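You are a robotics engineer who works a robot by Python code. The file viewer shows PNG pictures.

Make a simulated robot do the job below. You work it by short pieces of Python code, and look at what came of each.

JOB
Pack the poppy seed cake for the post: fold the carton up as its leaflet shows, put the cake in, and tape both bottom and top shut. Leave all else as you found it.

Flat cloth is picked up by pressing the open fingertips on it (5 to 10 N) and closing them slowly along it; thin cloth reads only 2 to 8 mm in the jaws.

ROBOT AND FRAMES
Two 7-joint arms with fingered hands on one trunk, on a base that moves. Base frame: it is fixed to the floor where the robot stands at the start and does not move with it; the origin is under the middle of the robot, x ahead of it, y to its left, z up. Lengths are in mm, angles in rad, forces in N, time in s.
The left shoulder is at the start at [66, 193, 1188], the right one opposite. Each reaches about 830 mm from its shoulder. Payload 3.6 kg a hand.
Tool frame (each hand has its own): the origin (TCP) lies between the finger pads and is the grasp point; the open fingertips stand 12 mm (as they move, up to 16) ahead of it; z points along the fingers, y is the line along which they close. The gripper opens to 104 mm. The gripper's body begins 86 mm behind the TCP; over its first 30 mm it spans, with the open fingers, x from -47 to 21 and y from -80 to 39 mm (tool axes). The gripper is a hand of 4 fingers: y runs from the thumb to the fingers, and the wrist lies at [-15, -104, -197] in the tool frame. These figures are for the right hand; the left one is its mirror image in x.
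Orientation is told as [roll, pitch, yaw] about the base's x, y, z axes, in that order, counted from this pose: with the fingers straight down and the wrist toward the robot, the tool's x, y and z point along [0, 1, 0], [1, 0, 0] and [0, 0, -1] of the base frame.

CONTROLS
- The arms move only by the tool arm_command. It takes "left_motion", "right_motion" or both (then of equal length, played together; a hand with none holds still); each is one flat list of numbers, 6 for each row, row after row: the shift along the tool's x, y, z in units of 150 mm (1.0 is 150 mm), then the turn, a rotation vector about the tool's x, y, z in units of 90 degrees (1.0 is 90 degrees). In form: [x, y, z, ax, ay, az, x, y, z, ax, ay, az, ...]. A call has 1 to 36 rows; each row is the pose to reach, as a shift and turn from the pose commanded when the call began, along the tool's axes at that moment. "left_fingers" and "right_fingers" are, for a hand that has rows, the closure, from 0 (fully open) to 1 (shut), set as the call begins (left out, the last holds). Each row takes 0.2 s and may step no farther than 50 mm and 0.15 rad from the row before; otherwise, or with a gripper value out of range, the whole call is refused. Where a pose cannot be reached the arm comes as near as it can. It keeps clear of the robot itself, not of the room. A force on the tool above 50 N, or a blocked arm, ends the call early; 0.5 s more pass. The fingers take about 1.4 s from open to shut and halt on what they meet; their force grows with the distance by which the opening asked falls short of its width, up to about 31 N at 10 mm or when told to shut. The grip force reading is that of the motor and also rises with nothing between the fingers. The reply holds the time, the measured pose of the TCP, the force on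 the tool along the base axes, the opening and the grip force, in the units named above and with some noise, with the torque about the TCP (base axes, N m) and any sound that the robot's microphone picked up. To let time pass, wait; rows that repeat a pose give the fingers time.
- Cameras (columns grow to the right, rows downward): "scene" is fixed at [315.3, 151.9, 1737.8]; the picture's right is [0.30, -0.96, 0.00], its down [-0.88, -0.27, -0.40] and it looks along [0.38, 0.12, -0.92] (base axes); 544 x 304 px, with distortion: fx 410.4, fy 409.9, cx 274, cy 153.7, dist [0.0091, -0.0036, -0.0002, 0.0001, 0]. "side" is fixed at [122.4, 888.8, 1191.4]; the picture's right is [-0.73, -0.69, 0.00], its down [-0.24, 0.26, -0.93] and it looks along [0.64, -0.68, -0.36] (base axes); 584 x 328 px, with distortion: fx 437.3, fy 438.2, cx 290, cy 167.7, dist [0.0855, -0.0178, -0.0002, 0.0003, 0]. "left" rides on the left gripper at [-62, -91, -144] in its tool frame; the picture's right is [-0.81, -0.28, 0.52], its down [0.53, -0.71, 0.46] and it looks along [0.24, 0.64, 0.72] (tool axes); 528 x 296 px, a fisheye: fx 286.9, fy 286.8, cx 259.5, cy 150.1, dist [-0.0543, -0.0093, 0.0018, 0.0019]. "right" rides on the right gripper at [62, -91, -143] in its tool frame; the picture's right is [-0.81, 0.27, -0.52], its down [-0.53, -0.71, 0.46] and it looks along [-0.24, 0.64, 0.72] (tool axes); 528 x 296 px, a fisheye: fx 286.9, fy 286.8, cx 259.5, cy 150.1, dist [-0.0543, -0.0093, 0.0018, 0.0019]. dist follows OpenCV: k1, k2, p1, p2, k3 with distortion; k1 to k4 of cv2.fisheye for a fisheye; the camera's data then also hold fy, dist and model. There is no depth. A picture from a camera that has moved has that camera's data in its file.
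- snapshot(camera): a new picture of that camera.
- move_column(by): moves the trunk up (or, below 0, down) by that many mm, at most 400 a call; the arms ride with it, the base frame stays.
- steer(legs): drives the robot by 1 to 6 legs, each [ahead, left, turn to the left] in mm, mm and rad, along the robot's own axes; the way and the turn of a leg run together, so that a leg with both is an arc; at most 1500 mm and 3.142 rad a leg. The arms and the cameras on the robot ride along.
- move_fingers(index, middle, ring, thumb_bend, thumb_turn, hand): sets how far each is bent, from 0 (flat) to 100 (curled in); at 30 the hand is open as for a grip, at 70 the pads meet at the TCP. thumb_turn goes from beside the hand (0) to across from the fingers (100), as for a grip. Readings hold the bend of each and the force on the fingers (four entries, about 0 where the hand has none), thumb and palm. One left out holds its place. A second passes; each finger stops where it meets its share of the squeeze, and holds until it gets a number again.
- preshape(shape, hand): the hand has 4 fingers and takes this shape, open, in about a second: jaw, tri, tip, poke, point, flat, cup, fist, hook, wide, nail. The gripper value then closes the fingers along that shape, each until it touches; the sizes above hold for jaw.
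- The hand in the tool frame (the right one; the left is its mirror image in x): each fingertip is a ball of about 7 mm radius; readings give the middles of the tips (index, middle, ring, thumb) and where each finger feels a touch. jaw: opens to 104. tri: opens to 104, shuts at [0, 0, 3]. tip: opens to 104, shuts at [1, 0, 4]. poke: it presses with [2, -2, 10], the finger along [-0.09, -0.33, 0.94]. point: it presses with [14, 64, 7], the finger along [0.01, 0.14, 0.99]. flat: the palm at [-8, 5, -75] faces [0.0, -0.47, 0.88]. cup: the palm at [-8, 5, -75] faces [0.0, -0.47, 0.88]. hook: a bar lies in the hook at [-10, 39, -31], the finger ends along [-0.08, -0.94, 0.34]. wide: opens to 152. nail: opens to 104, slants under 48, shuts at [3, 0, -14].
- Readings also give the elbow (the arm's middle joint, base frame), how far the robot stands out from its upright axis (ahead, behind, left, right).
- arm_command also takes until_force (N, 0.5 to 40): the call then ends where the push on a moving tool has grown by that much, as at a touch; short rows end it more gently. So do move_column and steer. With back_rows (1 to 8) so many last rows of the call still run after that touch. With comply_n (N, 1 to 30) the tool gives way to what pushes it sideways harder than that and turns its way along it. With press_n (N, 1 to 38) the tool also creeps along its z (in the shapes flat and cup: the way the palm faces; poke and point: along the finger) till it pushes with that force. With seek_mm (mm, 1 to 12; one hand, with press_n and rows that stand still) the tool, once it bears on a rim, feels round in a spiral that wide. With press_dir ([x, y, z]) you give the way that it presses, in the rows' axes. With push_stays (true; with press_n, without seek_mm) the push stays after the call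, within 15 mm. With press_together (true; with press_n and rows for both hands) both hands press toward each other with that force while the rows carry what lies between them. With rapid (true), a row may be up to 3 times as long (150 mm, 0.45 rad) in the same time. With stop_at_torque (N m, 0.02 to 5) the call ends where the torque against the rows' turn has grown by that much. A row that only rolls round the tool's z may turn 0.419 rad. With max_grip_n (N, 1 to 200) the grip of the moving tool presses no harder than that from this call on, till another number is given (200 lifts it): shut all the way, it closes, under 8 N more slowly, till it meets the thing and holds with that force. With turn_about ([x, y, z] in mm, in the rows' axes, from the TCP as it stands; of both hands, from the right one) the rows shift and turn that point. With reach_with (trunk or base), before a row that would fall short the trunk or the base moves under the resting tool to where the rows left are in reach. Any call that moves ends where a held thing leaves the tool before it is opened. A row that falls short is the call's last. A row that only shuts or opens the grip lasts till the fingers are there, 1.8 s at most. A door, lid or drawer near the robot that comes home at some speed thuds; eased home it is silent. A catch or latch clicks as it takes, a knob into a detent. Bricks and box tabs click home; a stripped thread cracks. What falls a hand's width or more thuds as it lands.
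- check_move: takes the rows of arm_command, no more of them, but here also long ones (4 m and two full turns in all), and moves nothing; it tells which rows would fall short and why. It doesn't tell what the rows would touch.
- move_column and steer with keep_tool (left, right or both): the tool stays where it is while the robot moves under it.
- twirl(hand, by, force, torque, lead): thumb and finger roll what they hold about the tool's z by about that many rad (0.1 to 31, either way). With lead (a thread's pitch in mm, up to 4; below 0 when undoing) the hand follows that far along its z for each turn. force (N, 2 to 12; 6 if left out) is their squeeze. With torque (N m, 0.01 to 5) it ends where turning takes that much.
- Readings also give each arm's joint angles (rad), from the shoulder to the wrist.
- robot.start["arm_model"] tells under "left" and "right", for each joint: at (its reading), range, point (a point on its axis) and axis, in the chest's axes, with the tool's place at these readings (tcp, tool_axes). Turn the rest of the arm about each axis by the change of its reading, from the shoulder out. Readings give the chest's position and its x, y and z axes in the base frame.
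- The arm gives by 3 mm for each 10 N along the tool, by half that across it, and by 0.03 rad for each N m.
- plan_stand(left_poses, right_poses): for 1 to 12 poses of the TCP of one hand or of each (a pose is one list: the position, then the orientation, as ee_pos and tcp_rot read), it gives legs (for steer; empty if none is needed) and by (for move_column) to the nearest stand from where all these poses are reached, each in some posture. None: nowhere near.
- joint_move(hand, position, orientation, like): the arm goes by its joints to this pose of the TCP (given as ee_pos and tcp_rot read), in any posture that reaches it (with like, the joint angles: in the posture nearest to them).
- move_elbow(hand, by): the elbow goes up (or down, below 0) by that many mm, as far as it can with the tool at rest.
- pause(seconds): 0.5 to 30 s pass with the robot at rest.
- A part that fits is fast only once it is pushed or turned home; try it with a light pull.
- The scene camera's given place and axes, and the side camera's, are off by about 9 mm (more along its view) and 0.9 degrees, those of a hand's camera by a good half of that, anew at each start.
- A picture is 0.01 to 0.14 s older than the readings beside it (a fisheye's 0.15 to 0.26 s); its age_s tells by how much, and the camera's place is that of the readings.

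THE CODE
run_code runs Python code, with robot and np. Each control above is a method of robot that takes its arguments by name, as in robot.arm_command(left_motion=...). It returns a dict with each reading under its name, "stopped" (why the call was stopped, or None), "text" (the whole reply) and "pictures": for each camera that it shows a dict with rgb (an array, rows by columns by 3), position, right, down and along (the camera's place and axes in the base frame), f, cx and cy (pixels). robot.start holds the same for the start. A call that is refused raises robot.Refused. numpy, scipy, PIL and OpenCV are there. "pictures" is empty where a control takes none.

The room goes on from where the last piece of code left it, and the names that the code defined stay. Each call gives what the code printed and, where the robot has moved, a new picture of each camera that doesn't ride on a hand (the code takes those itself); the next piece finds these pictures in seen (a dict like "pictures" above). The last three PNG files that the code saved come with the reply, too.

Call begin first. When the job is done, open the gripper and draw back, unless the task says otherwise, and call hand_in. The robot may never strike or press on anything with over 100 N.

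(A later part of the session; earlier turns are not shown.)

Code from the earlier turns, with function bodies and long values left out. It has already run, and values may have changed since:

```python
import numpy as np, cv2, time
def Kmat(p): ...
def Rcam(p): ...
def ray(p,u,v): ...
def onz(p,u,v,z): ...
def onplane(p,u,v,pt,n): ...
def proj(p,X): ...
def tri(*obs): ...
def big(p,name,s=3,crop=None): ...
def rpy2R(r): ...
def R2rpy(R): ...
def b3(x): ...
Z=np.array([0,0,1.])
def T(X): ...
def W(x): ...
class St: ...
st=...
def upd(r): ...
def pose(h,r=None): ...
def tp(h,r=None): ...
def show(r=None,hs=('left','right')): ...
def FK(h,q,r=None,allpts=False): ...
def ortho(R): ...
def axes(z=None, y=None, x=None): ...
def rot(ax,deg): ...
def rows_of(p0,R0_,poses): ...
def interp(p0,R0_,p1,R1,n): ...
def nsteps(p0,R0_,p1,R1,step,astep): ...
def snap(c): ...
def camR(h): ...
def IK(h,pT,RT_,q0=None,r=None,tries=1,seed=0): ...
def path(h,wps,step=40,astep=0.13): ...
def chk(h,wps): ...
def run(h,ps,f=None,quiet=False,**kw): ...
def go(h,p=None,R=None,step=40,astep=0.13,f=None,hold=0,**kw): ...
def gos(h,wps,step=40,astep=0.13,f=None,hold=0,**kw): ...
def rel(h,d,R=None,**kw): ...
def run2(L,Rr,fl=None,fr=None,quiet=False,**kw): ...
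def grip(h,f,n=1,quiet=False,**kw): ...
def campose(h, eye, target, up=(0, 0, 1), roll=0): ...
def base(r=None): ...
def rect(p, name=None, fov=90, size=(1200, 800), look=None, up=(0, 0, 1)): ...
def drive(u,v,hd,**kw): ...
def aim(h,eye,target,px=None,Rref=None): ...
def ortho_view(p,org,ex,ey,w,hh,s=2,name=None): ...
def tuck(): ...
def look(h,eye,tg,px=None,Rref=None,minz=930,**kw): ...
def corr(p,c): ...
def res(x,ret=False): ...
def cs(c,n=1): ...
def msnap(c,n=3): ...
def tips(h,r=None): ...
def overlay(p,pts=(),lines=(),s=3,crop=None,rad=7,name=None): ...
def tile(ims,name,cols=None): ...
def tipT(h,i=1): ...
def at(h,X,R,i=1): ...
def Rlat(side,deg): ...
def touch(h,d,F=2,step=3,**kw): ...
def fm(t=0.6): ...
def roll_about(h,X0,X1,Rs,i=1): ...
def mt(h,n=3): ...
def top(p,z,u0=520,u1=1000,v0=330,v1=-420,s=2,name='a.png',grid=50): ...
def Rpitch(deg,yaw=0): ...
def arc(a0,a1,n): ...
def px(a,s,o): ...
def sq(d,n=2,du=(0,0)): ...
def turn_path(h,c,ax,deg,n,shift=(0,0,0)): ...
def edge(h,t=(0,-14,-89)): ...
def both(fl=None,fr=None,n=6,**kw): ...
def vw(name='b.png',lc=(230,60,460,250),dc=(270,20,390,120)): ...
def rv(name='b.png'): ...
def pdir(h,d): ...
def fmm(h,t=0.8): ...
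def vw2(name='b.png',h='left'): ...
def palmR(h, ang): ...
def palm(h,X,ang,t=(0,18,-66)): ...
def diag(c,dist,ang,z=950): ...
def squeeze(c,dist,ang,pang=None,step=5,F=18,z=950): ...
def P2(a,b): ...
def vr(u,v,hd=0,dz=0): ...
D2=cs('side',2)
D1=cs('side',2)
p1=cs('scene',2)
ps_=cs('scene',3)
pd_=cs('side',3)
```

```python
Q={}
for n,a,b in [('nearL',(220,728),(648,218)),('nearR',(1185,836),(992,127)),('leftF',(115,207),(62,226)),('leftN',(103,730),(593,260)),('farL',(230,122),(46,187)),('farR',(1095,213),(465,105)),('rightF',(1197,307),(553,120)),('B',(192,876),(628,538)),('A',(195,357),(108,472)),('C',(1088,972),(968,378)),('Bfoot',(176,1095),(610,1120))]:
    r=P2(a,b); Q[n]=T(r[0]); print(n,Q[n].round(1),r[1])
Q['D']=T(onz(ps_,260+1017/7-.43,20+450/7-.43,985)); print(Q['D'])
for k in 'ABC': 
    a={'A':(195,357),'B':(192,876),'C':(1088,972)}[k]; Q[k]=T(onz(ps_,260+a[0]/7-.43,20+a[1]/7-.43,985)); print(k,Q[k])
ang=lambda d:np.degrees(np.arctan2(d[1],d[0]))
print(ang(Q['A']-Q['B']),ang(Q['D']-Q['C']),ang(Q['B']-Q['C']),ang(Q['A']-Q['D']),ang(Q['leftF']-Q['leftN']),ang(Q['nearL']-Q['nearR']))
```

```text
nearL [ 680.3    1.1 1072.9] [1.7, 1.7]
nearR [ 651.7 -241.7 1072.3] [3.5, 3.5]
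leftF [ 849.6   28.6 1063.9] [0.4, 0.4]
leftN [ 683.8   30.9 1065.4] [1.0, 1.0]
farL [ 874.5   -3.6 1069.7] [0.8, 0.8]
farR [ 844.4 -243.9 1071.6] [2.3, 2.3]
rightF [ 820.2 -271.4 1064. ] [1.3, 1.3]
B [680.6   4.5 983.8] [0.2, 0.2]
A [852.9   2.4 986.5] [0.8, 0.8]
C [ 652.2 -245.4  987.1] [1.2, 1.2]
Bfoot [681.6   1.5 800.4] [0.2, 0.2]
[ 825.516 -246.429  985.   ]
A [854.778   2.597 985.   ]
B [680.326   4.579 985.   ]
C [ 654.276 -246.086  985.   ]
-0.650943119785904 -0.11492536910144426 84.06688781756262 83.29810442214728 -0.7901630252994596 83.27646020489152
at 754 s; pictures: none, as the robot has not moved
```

```python
upd(robot.preshape(shape='flat',hand='right'))
wl=palm('left',(640,110,1080),5); wr=palm('right',(520,-370,1080),15)
go('left',*wl,quiet=True); go('right',*wr,quiet=True)
drive(127,-130,0); upd(robot.move_column(by=-100)); show(); print(T(st.r['chest position']))
A_,C_=diag((755,-122),375,36)
print(A_,C_,chk('left',[palm('left',A_,20)]),chk('right',[palm('right',C_,20)]))
```

```text
base (array([ 130.938, -125.658]), -0.0047000000000000375) None
left T [739.   42.9 979. ] x [-0.    0.01 -1.  ] y [ 0.92  0.4  -0.  ] z [ 0.4  -0.92 -0.01] F [-0.4  0.1 -1.4] M [-0.03 -0.02  0.02] gap 96.0 gf 0.2 ff [0.0, 0.0, 0.0, 0.0, 0.0, 0.0] q [ 0.66  0.41 -0.02  1.66  1.47 -0.54  0.58]
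right T [ 641.3 -307.   979.7] x [0.01 0.   1.  ] y [ 0.73 -0.68 -0.  ] z [ 0.68  0.73 -0.  ] F [ 0.1  0.3 -0.9] M [ 0.08 -0.05 -0.03] gap 0.0 gf 0.1 ff [0.0, 0.0, 0.0, 0.0, 0.0, 0.0] q [ 0.49  1.02 -0.62  2.18  2.26  0.67  0.12]
[ 177.744 -129.655 1196.8  ]
[865.21   29.691 950.   ] [ 644.79  -273.691  950.   ] ['every row is in reach'] ['every row is in reach']
at 763 s; pictures: scene, side
```

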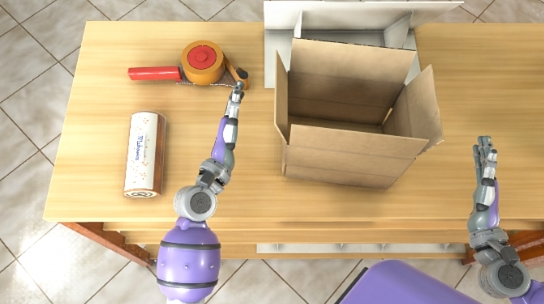

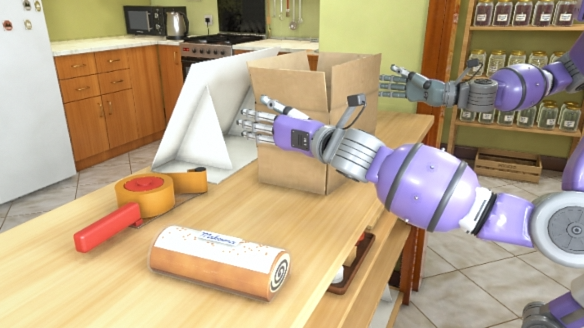

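```python
r=run2(path('left',[palm('left',(846,45,950),16)],step=15),path('right',[palm('right',(652,-285,950),18)],step=15),quiet=True,until_force=4); print(r['stopped'])
r=squeeze((748,-123),325,33,20)
r=squeeze((748,-125),285,32,25)
r=squeeze((748,-125),260,33,28)
p1=cs('scene',2); i1=top(p1,985,560,960,150,-400,1.7,None); show()
r=squeeze((748,-125),248,34,30)
p2=cs('scene',2); i2=top(p2,985,560,960,150,-400,1.7,None); tile([i1,i2],'a.png'); show()
```

```text
None
325 (array([-0.4,  1.2, -0.9]), array([ 0.1, -0.3,  0.6])) [0.0, 0.0, 0.1, 0.1, 0.6, 0.1] [0.0, 0.1, 0.1, 0.0, 0.1, 0.1] None
285 (array([0.1, 0.5, 0.1]), array([-0.4, -1. , -0.2])) [0.1, 0.1, 0.1, 0.0, 0.8, 0.1] [0.0, 0.0, 0.1, 0.0, 0.7, 0.0] None
260 (array([ 0.5,  0.5, -0.4]), array([-0.8, -1. , -1. ])) [0.1, 0.1, 0.0, 0.0, 1.0, 0.0] [0.0, 0.0, 0.0, 0.1, 0.9, 0.0] None
left T [801.9 -83.8 950.2] x [-0. -0. -1.] y [ 1.  0. -0.] z [ 0. -1.  0.] F [ 0.5  0.5 -0.4] M [-0.05  0.04  0.02] gap 96.0 gf 0.0 ff [0.1, 0.1, 0.0, 0.0, 1.0, 0.0] q [ 1.13  0.15 -0.11  0.91  1.75 -0.93  0.  ]
right T [ 721.4 -183.2  950.2] x [0. 0. 1.] y [ 0.56 -0.83  0.  ] z [ 0.83  0.56 -0.  ] F [-0.8 -1.  -1. ] M [ 0.02 -0.04  0.  ] gap 0.0 gf 0.0 ff [0.0, 0.0, 0.0, 0.1, 0.9, 0.0] q [ 0.78  0.39 -0.83  1.83  2.19  0.94 -0.21]
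  > left_touch: [-, -, -, [-29.5, 26.4, -58.2]]
  > right_touch: [-, -, -, [24.2, -0.8, -67.0]]
248 (array([1.8, 1.7, 0.6]), array([-0.8, -1.3, -0.9])) [0.0, 0.0, 0.1, 0.0, 1.8, 0.0] [0.0, 0.0, 0.0, 0.2, 1.7, 0.0] None
left T [797.8 -87.  950.5] x [ 0.  0. -1.] y [ 1.   -0.04  0.  ] z [-0.04 -1.   -0.  ] F [1.8 1.7 0.6] M [-0.03  0.03 -0.01] gap 96.0 gf 0.0 ff [0.0, 0.0, 0.1, 0.0, 1.8, 0.0] q [ 1.15  0.15 -0.12  0.88  1.76 -0.97 -0.02]
right T [ 725.2 -177.4  949.6] x [-0. -0.  1.] y [ 0.53 -0.85 -0.  ] z [0.85 0.53 0.  ] F [-0.8 -1.3 -0.9] M [ 0.1  -0.04 -0.02] gap 0.0 gf 0.0 ff [0.0, 0.0, 0.0, 0.2, 1.7, 0.0] q [ 0.78  0.34 -0.83  1.8   2.16  0.97 -0.22]
  > left_touch: [-, -, -, [-29.9, 24.9, -60.4]]
  > right_touch: [-, -, -, [41.8, 52.6, -41.4]]
at 777 s; pictures: scene, side, a.png
```

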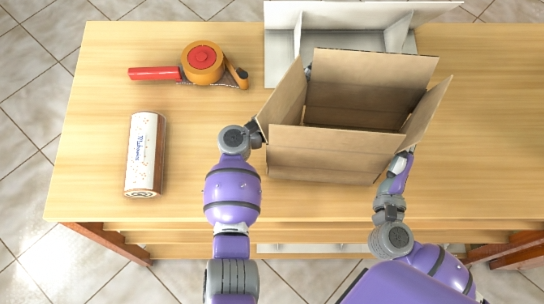

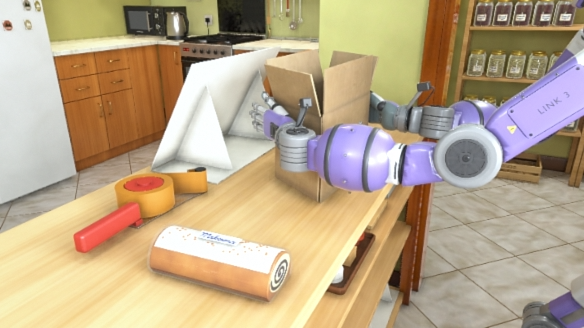

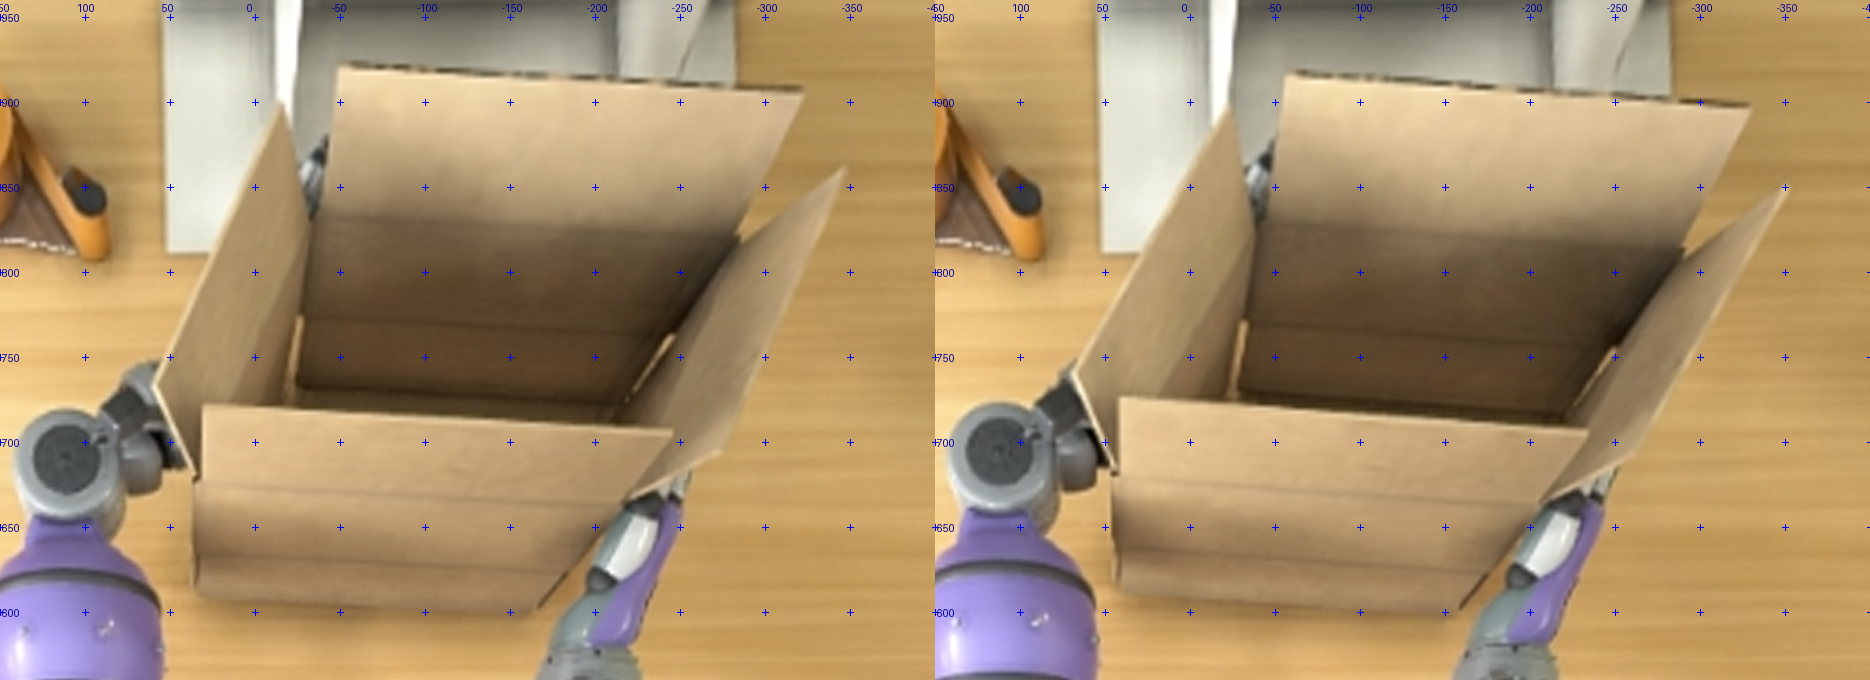

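```python
r=squeeze((748,-125),300,33,24)
r=squeeze((745,-125),350,30,18)
pl,Rl=tp('left');pr,Rr_=tp('right')
r=run2(path('left',[(pl+[-15,70,0],Rl,4),(pl+[-120,170,80],palmR('left',0),6)]),path('right',[(pr+[-10,-55,0],Rr_,4),(pr+[-40,-130,80],palmR('right',10),6)]),quiet=True)
ps_=cs('scene',3); pd_=cs('side',3)
overlay(ps_,s=7,crop=(260,20,470,200),name='a.png')
```

```text
300 (array([-0.7, -0.7, -0.5]), array([ 0.8,  0.3, -0.7])) [0.0, 0.0, 0.1, 0.0, 0.0, 0.0] [0.0, 0.1, 0.0, 0.0, 0.1, 0.1] None
350 (array([1. , 0.1, 0.2]), array([-0.2,  0.6,  0.3])) [0.0, 0.1, 0.1, 0.0, 0.0, 0.0] [0.0, 0.1, 0.1, 0.0, 0.1, 0.0] None
at 784 s; pictures: scene, side, a.png
```

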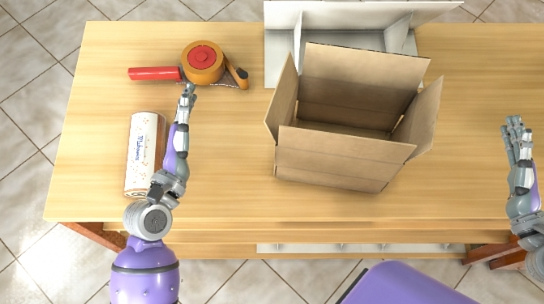

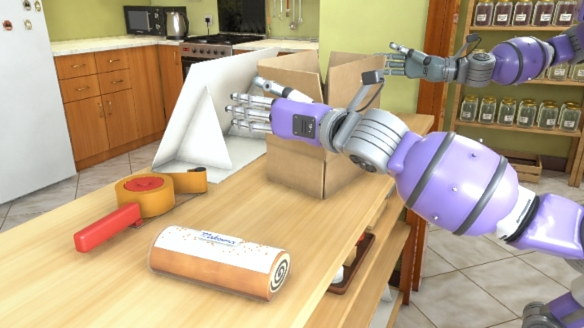

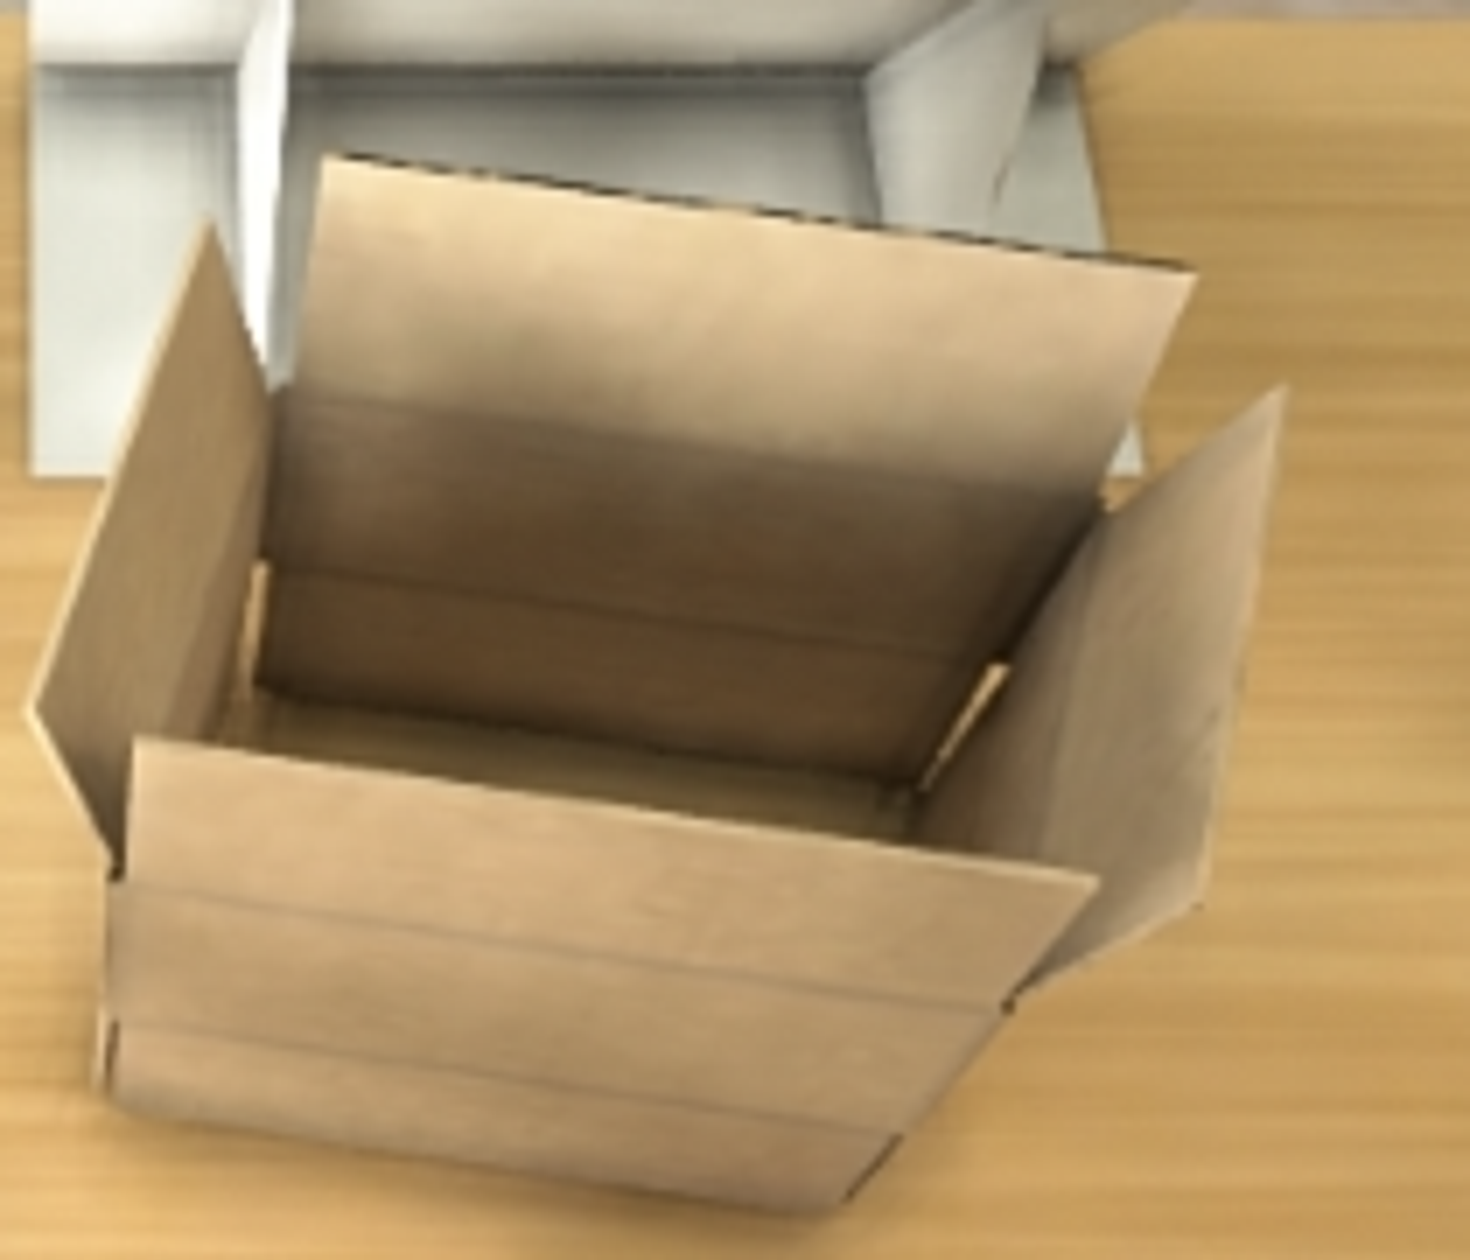

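```python
def S7(a,z,o=(260,20),s=7,p=None): return T(onz(p or ps_,o[0]+(a[0]+.5)/s-.5,o[1]+(a[1]+.5)/s-.5,z))
A_,B_,C_,D_=[S7(a,985) for a in ((277,388),(113,880),(1008,1008),(1103,502))]
print(A_,B_,C_,D_,ang(A_-B_),ang(D_-C_),ang(B_-C_),ang(A_-D_))
print('near top',S7((135,738),1072.5),S7((1100,876),1072.5))
cc=(A_+B_+C_+D_)/4; e_=(B_-C_+A_-D_); e_/=np.linalg.norm(e_); print(cc,e_)
TIPS={'right':np.array([[6,7,4],[-11,7,4],[-27,8,0],[0,-8,3.]])}; TIPS['left']=TIPS['right']*[-1,1,1]
def Rside(h,inn,tilt,yaw=0):
    # inn: horizontal unit vector toward the carton's middle; tilt: tool z from straight down toward inn; yaw: wrist swung toward the robot
    s=1 if h=='left' else -1; i2=rot([0,0,1],s*yaw)@np.array(inn,float); t=np.radians(tilt)
    return axes(z=i2*np.sin(t)-Z*np.cos(t),y=i2*np.cos(t)+Z*np.sin(t))
def pushpose(h,cr,inn,a,r,R,gap=0):
    a_=np.radians(a); inn=np.array(inn,float); e=inn*np.sin(a_)+Z*np.cos(a_); n=inn*np.cos(a_)-Z*np.sin(a_); l=np.cross(Z,inn)
    t=TIPS[h]@R.T; d=t@n; w=np.exp((d-d.max())/2); m=(w@t)/w.sum()
    return (np.array(cr,float)+e*r-n*(d.max()+7+2+gap)-e*(m@e)-l*(t.mean(0)@l),R)
def foldpose(h,c,e,half,a,r=62,gap=0,yaw=15,t0=50,t1=5):
    s=1 if h=='left' else -1; inn=-s*np.array(e); k=np.clip((a+20)/130,0,1)
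    return pushpose(h,np.array(c)+s*np.array(e)*half,inn,a,r,Rside(h,inn,t0+(t1-t0)*k,yaw),gap)
upd(robot.preshape(shape='jaw',hand='left')); upd(robot.preshape(shape='jaw',hand='right')); both(1,1,7,max_grip_n=10)
for h in ('left','right'):
    w=[foldpose(h,cc,e_,125.5,-20,gap=50)]+[foldpose(h,cc,e_,125.5,a) for a in (-20,10,40,70,100,118)]
    print(h,[x[0].round(0) for x in w],chk(h,w))
```

```text
[843.98 -22.34 985.  ] [678.774  26.891 985.   ] [ 643.118 -222.335  985.   ] [ 807.566 -270.24   985.   ] -16.594157898094743 -16.24140607987267 81.85807811949677 81.64363335484148
near top [ 679.151   23.133 1072.5  ] [ 643.956 -218.498 1072.5  ]
[ 743.359 -122.006  985.   ] [0.143 0.99  0.   ]
left [array([ 765.,   88., 1020.]), array([ 758.,   42., 1037.]), array([ 754.,   11., 1046.]), array([ 749.,  -20., 1039.]), array([ 745.,  -46., 1018.]), array([743., -62., 988.]), array([743., -62., 968.])] ['left hand would fall short: row 1 (row 1: the arm is stretched; short by 13.0 mm and 0.297 rad; another posture of the arm reaches the last pose; with reach_with the robot looks for a place from which the rows are in reach)']
right [array([ 704., -329., 1020.]), array([ 711., -283., 1037.]), array([ 716., -252., 1046.]), array([ 720., -221., 1039.]), array([ 724., -195., 1018.]), array([ 726., -179.,  988.]), array([ 726., -180.,  968.])] ['every row is in reach']
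at 794 s; pictures: scene, side
```

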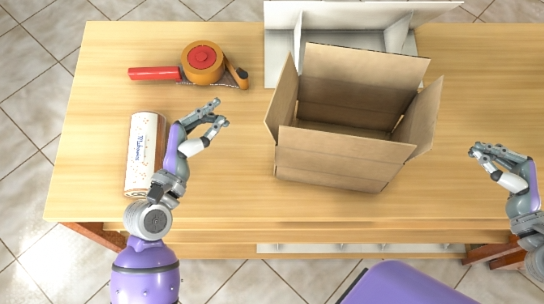

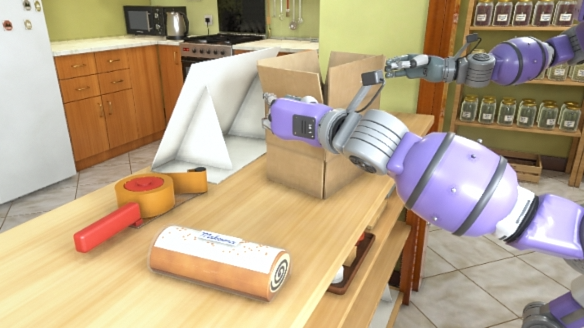

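```python
def seg(a,b,r,n=4): return [np.r_[np.array(a)+(np.array(b,float)-a)*k/(n-1),r] for k in range(n)]
HS=[]
for x in (-30,-13,4): HS+=seg((x,32,-72),(x,-45,-125),19,5)
HS+=seg((-13,-60,-140),(-15,-80,-165),38,2)+[np.r_[-15,-104,-197,52]]+seg((3,-25,-85),(0,-35,-45),15,3)+seg((0,-35,-45),(0,-8,3),9,4)+[np.r_[62,-91,-150,28]]
HSbody=np.array(HS[:-8]+HS[-1:])
for x in (6,-11,-28): HS+=seg((x,36,-58),(x,38,-20),9,3)+seg((x,38,-20),(x,7,4),8,3)
HS=np.array(HS)
def hs(h,p,R,S=None):
    S=HS if S is None else S; m=np.array([-1,1,1]) if h=='left' else np.ones(3)
    return np.c_[p+(S[:,:3]*m)@R.T,S[:,3]]
def drect(S,o,a,b):
    o,a,b=[np.array(x,float) for x in (o,a,b)]; d=S[:,:3]-o
    s=np.clip(d@a/(a@a),0,1);t=np.clip(d@b/(b@b),0,1)
    return float((np.linalg.norm(d-s[:,None]*a-t[:,None]*b,axis=1)-S[:,3]).min())
both(1,1,4); show()
drive(165,-125,0)
for yaw in (25,35):
  for h in ('left','right'):
    w=[foldpose(h,cc,e_,125.5,-20,gap=50,yaw=yaw)]+[foldpose(h,cc,e_,125.5,a,yaw=yaw) for a in (-20,10,40,70,100,118)]
    print(yaw,h,chk(h,w),[round(drect(hs(h,*x),C_,B_-C_,[0,0,88])) for x in w],[round(drect(hs(h,*x),(C_ if h=='right' else B_)-[0,0,100],A_-B_,[0,0,100])) for x in w])
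```

```text
left T [ 705.7  128.6 1030.1] x [ 0.    0.01 -1.  ] y [0.88 0.47 0.  ] z [ 0.47 -0.88 -0.  ] F [-0.2 -0.9 -0.9] M [ 0.02 -0.02 -0.01] gap 21.3 gf 10.2 ff [0.0, 0.0, 0.0, 0.0, 0.0, 0.0] q [ 0.54  0.58  0.16  1.82  1.5  -0.56  0.75]
right T [ 651.  -346.8 1030.9] x [0.   0.01 1.  ] y [ 0.79 -0.61  0.  ] z [ 0.61  0.79 -0.  ] F [ 0.3 -0.8  0.4] M [ 0.03  0.01 -0.01] gap 0.0 gf 10.2 ff [0.1, 0.0, 0.1, 0.0, 0.0, 0.1] q [ 0.48  1.23 -0.47  2.19  2.34  0.5   0.3 ]
base (array([ 161.374, -127.423]), 0.005299999999999971) None
25 left ['every row is in reach'] [88, 67, 55, 38, 39, 29, 15] [75, 50, 46, 42, 43, 38, 27]
25 right ['every row is in reach'] [105, 75, 66, 49, 39, 33, 18] [78, 52, 46, 41, 41, 34, 21]
35 left ['every row is in reach'] [90, 64, 45, 29, 32, 23, 16] [76, 50, 46, 42, 41, 41, 30]
35 right ['every row is in reach'] [107, 77, 64, 40, 31, 25, 17] [78, 52, 46, 41, 41, 36, 23]
at 800 s; pictures: scene, side
```

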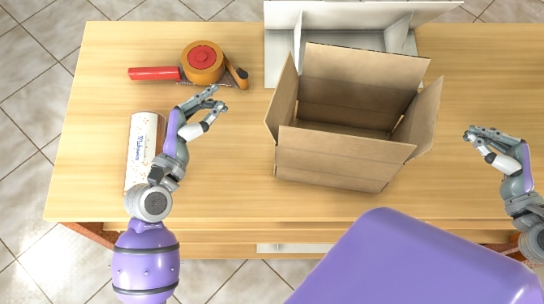

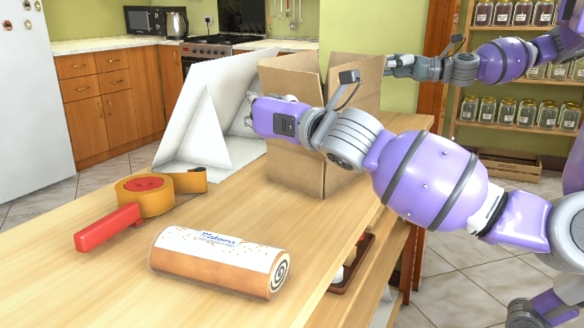

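```python
print(st.r['left_bend'],st.r['left_fingertips'],st.r['right_bend'],st.r['right_fingertips'])
grip('left',0.2,n=7,quiet=True,max_grip_n=15); print(st.r['left_bend'],st.r['left_fingertips'])
grip('left',1,n=9); print(st.r['left_bend'],st.r['left_fingertips'])
```

```text
[38.0, 72.0, 57.0, 75.0, 100.0] [[-6.1, 43.6, 6.6], [10.7, 0.7, 2.6], [26.2, 24.9, -0.1], [-2.4, 6.9, -1.0]] [70.0, 71.0, 71.0, 70.0, 100.0] [[6.0, 3.8, 3.6], [-11.1, 2.4, 2.8], [-26.1, 4.0, 0.1], [-1.5, -3.7, 2.4]]
[36.0, 38.0, 38.0, 38.0, 98.0] [[-5.2, 48.2, 6.0], [10.8, 49.1, 4.1], [27.0, 49.0, 1.2], [0.7, -49.8, 3.5]]
left T [ 737.3  132.8 1030.2] x [ 0.  0. -1.] y [0.88 0.48 0.  ] z [ 0.48 -0.88 -0.  ] F [-0.5 -0.   0.5] M [-0.01 -0.04  0.01] gap 0.0 gf 6.0 ff [0.0, 0.0, 0.0, 0.0, 0.1, 0.0] q [ 0.54  0.58  0.16  1.82  1.5  -0.56  0.75]
[69.0, 71.0, 71.0, 70.0, 100.0] [[-6.2, 6.9, 4.5], [10.3, 3.9, 2.7], [27.5, 4.1, -0.4], [-0.1, -5.0, 4.1]]
at 812 s; pictures: scene, side
```

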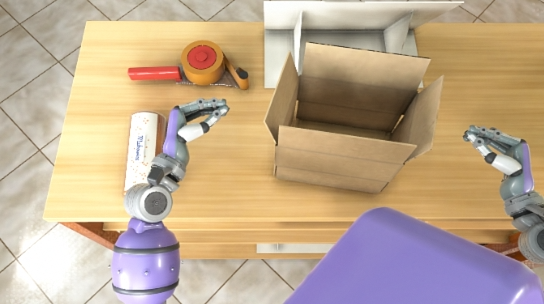

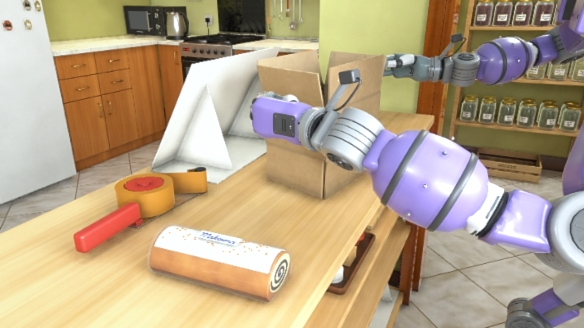

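```python
both(1,1,5,max_grip_n=25)
TIPS={h:np.array(st.r[h+'_fingertips']) for h in ('left','right')}; print(TIPS)
def fold2(angs,c,e,half,F=9,**kw):
    L=[foldpose('left',c,e,half,a,**kw) for a in angs]; Rr=[foldpose('right',c,e,half,a,**kw) for a in angs]
    r=run2(path('left',L,step=12,astep=0.08),path('right',Rr,step=12,astep=0.08),quiet=True,until_force=F); print(angs[-1],fm(),st.r['left_finger forces'],st.r['right_finger forces'],r['stopped']); return r
wl=foldpose('left',cc,e_,125.5,-20,gap=40,yaw=30); wr=foldpose('right',cc,e_,125.5,-20,gap=40,yaw=30)
run2(path('left',[wl+(14,)]),path('right',[wr+(14,)]))
fold2([-20,-12,-5,0],cc,e_,125.5,yaw=30)
p1=cs('scene',2)
fold2([5,10,15],cc,e_,125.5,yaw=30,F=4)
p2=cs('scene',2); tile([overlay(p,s=4.5,crop=(250,20,460,200)) for p in (p1,p2)],'a.png')
```

```text
{'left': array([[-7.4,  6.4,  4.1],
       [10.6,  1.7,  2.5],
       [27.5,  4.1, -0.4],
       [ 0.9,  4.4, -0.4]]), 'right': array([[  7.2,   3.2,   3.9],
       [-12.4,   2.6,   4.1],
       [-26.1,   4. ,   0.1],
       [ -1.7,  -1.2,   0.7]])}
left T [ 763.7   78.2 1022.6] x [ 0.93  0.37 -0.  ] y [ 0.24 -0.6   0.76] z [ 0.28 -0.71 -0.65] F [-0.3  0.3 -0.2] M [0.03 0.   0.02] gap 0.0 gf 24.6 ff [0.0, 0.1, 0.0, 0.0, 0.0, 0.0] q [ 1.17  0.49  0.02  1.16  1.84 -1.45 -1.21]
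right T [ 705.6 -319.5 1026. ] x [-0.78  0.62 -0.  ] y [0.4  0.51 0.77] z [ 0.48  0.6  -0.64] F [-0.4  0.7 -0.2] M [ 0.01  0.03 -0.02] gap 0.0 gf 25.1 ff [0.0, 0.1, 0.0, 0.0, 0.0, 0.1] q [ 1.35  1.31 -1.13  1.83  0.06  0.41  1.24]
0 (array([-0.,  2.,  0.]), array([-0.8, -2.4,  0.2])) [0.0, 0.1, 0.1, 0.1, 0.0, 0.2] [0.1, 0.1, 0.0, 0.0, 0.1, 0.0] None
15 (array([-0.1,  2. ,  0.7]), array([ 0.2, -1.8,  0. ])) [0.0, 0.1, 0.0, 0.1, 0.1, 0.1] [0.0, 0.1, 0.0, 0.1, 0.1, 0.1] None
at 828 s; pictures: scene, side, a.png
```

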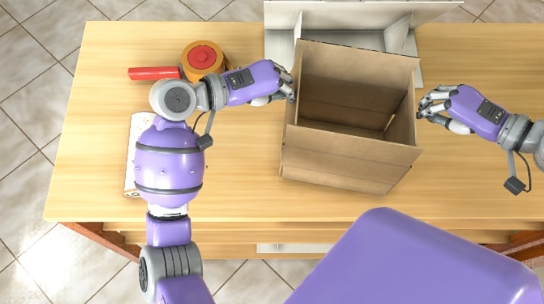

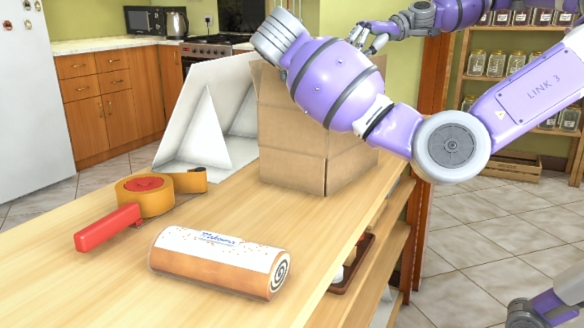

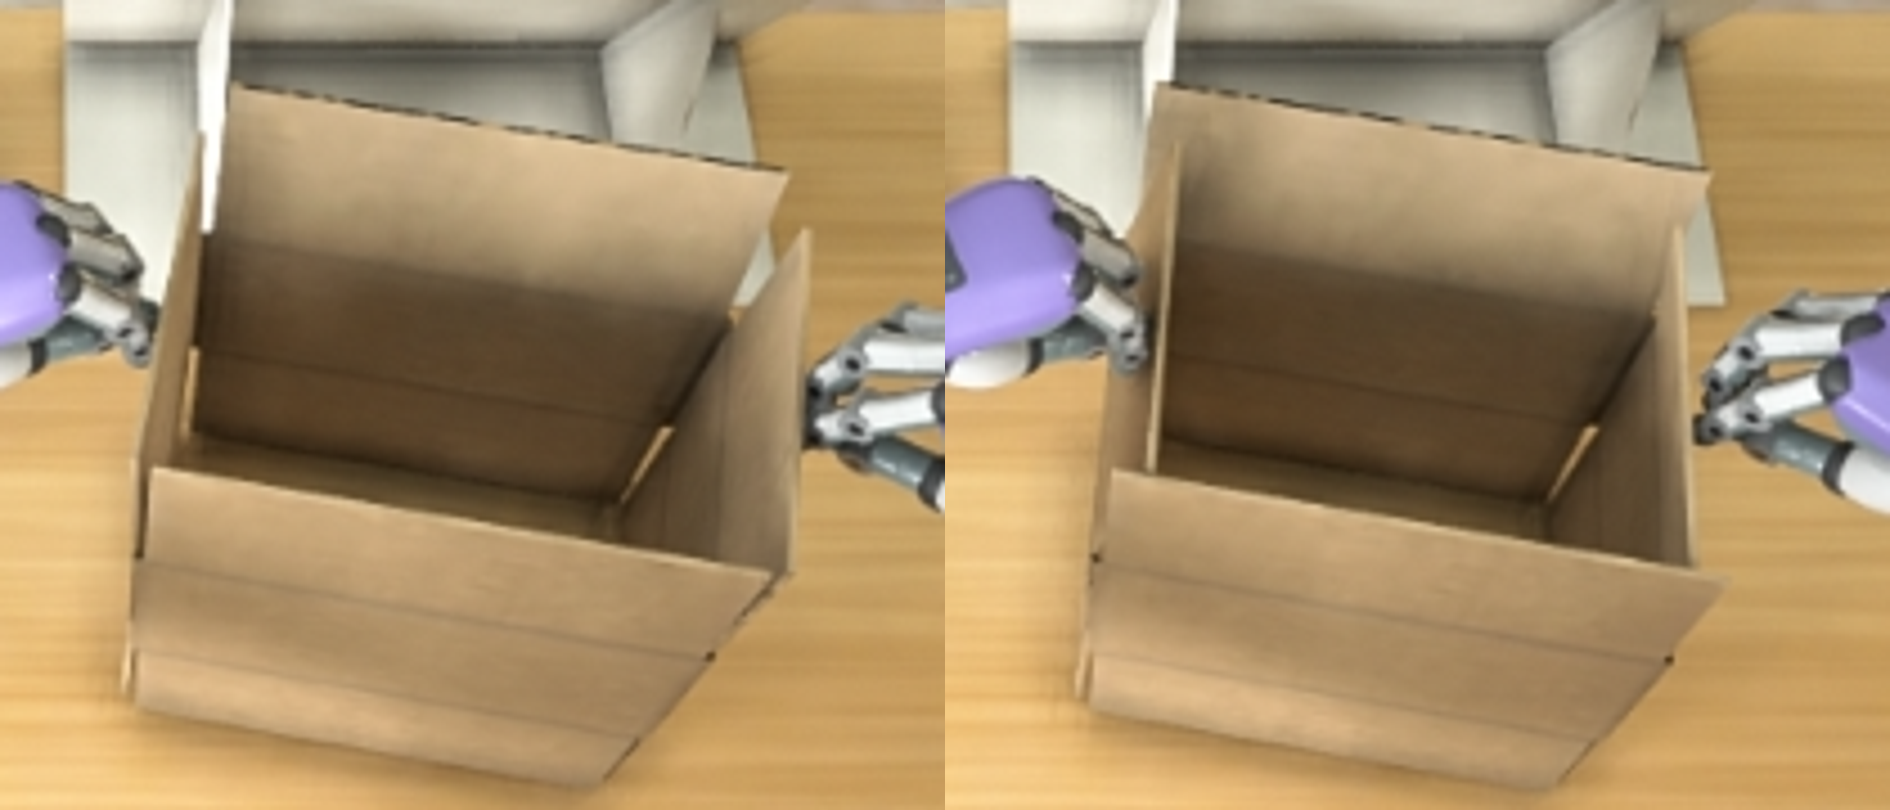

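```python
fold2([25,35,45,55,65,75],cc,e_,125.5,yaw=30,F=6)
p1=cs('scene',2)
fold2([85,95,105],cc,e_,125.5,yaw=30,F=6)
p2=cs('scene',2); tile([overlay(p,s=4.5,crop=(250,20,460,200)) for p in (p1,p2)],'a.png'); show()
tile([overlay(cs('left'),s=1.8),overlay(cs('right'),s=1.8)],'c.png')
```

```text
75 (array([-0.7,  0.2,  2.2]), array([ 0.9, -2.3,  3.2])) [4.7, 0.0, 0.0, 0.0, 0.1, 0.1] [0.0, 0.1, 0.1, 0.0, 0.1, 0.0] None
105 (array([ 0.3, -0.2,  3.3]), array([-0.8,  0.2,  3.2])) [0.0, 0.0, 1.4, 0.1, 0.0, 0.1] [0.1, 0.0, 0.0, 0.1, 0.0, 0.0] None
left T [745.1 -60.8 979.6] x [0.93 0.37 0.  ] y [ 0.37 -0.92  0.12] z [ 0.05 -0.11 -0.99] F [ 0.3 -0.2  3.3] M [ 0.05 -0.05  0.01] gap 0.0 gf 24.3 ff [0.0, 0.0, 1.4, 0.1, 0.0, 0.1] q [ 1.4   0.41 -0.56  1.47  1.25 -1.46 -0.56]
right T [ 726.3 -178.7  979.9] x [-0.79  0.62  0.  ] y [0.61 0.78 0.12] z [ 0.07  0.09 -0.99] F [-0.8  0.2  3.2] M [-0.03 -0.05 -0.01] gap 0.0 gf 24.9 ff [0.1, 0.0, 0.0, 0.1, 0.0, 0.0] q [ 2.64  0.44 -2.56  1.73 -0.5   0.15  2.57]
  > left_touch: [-, -, [30.8, 1.0, 6.5], -]
at 839 s; pictures: scene, side, a.png, c.png
```

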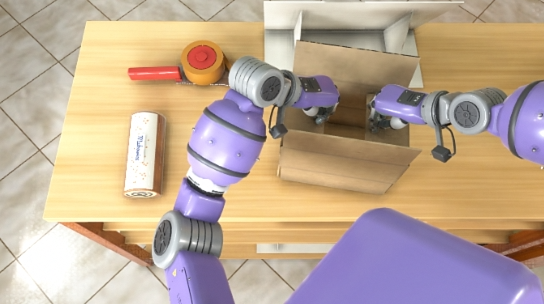

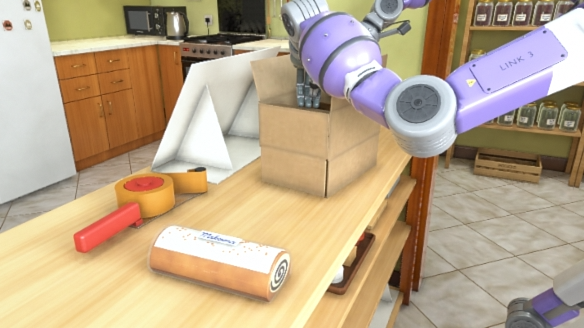

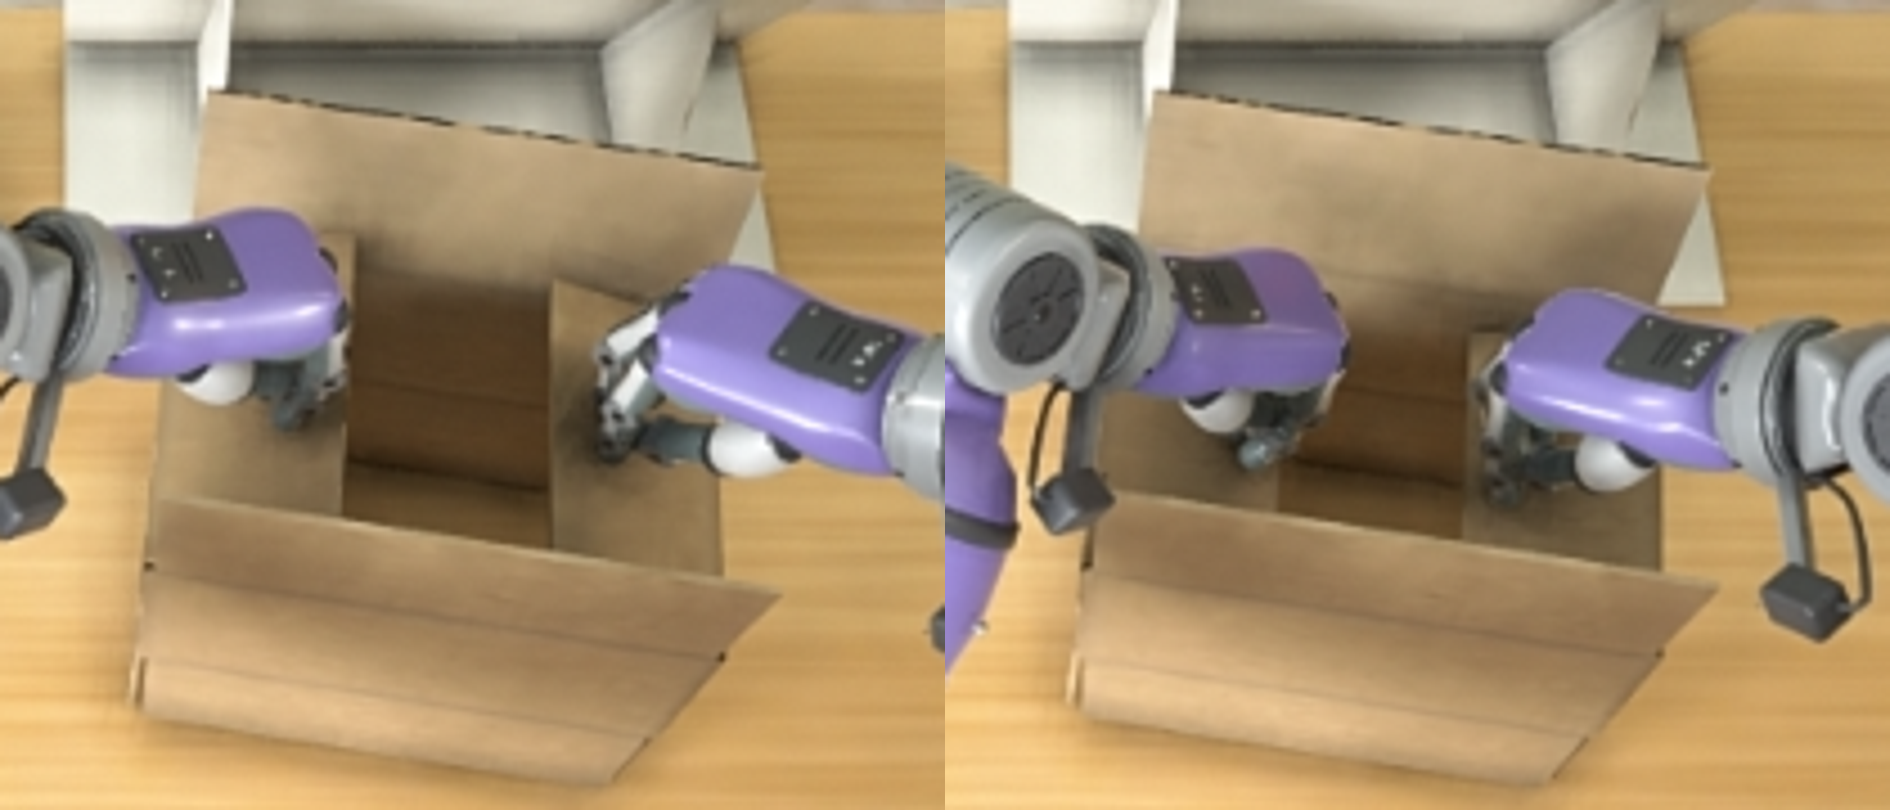

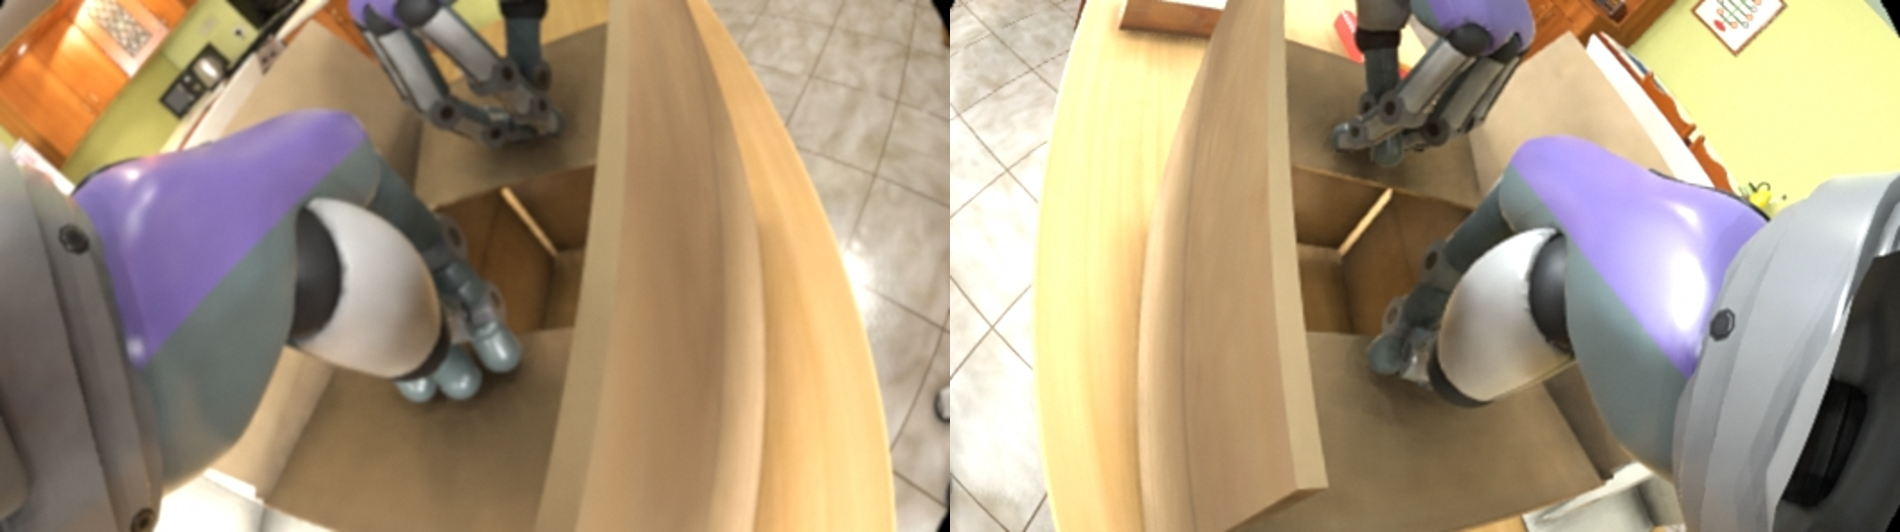

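```python
fold2([110,115],cc,e_,125.5,yaw=30,F=4)
pl,Rl=tp('left');pr,Rr_=tp('right')
r=run2(path('left',[(pl+[0,0,50],Rl,5)]),path('right',[(pr+[0,0,50],Rr_,5)]),quiet=True)
tile([overlay(cs('left'),s=1.8),overlay(cs('right'),s=1.8)],'c.png')
r=run2(path('left',[(pl+[0,60,120],Rl,5),(pl+[-120,230,150],Rside('left',-e_,45,60),12)]),path('right',[(pr+[0,-60,120],Rr_,5),(pr+[-80,-200,120],Rside('right',e_,45,50),12)]))
ps_=cs('scene',3); pd_=cs('side',3)
overlay(ps_,s=7,crop=(260,20,470,200),name='a.png'); overlay(pd_,s=7,crop=(240,35,400,210),name='b.png')
```

```text
115 (array([ 0.4, -0.5,  2.1]), array([0.5, 1.2, 3.5])) [0.0, 0.0, 1.7, 0.0, 0.1, 0.1] [0.1, 0.1, 2.4, 0.0, 0.0, 0.0] None
left T [ 672.    93.9 1105.8] x [0.78 0.63 0.05] y [ 0.54 -0.7   0.47] z [ 0.33 -0.34 -0.88] F [-0.7  0.1 -0.7] M [0.   0.   0.02] gap 0.0 gf 25.1 ff [0.0, 0.1, 0.1, 0.1, 0.1, 0.0] q [ 1.03  0.78  0.07  1.96  1.51 -1.38 -0.38]
right T [ 688.5 -310.6 1087.2] x [-0.68  0.74 -0.03] y [0.66 0.62 0.42] z [ 0.33  0.27 -0.91] F [0.8 0.2 0.1] M [-0.01 -0.01  0.  ] gap 0.0 gf 24.7 ff [0.0, 0.0, 0.1, 0.0, 0.0, 0.1] q [ 2.96  1.17 -2.57  2.06 -1.24  0.25  3.01]
  > right hand out of reach, approached as far as the arm can: row 12 (row 12: joint 1, 3, 7 at its end (1 is at the shoulder); short by 13.0 mm and 0.07 rad)
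at 847 s; pictures: scene, side, c.png, a.png, b.png
```

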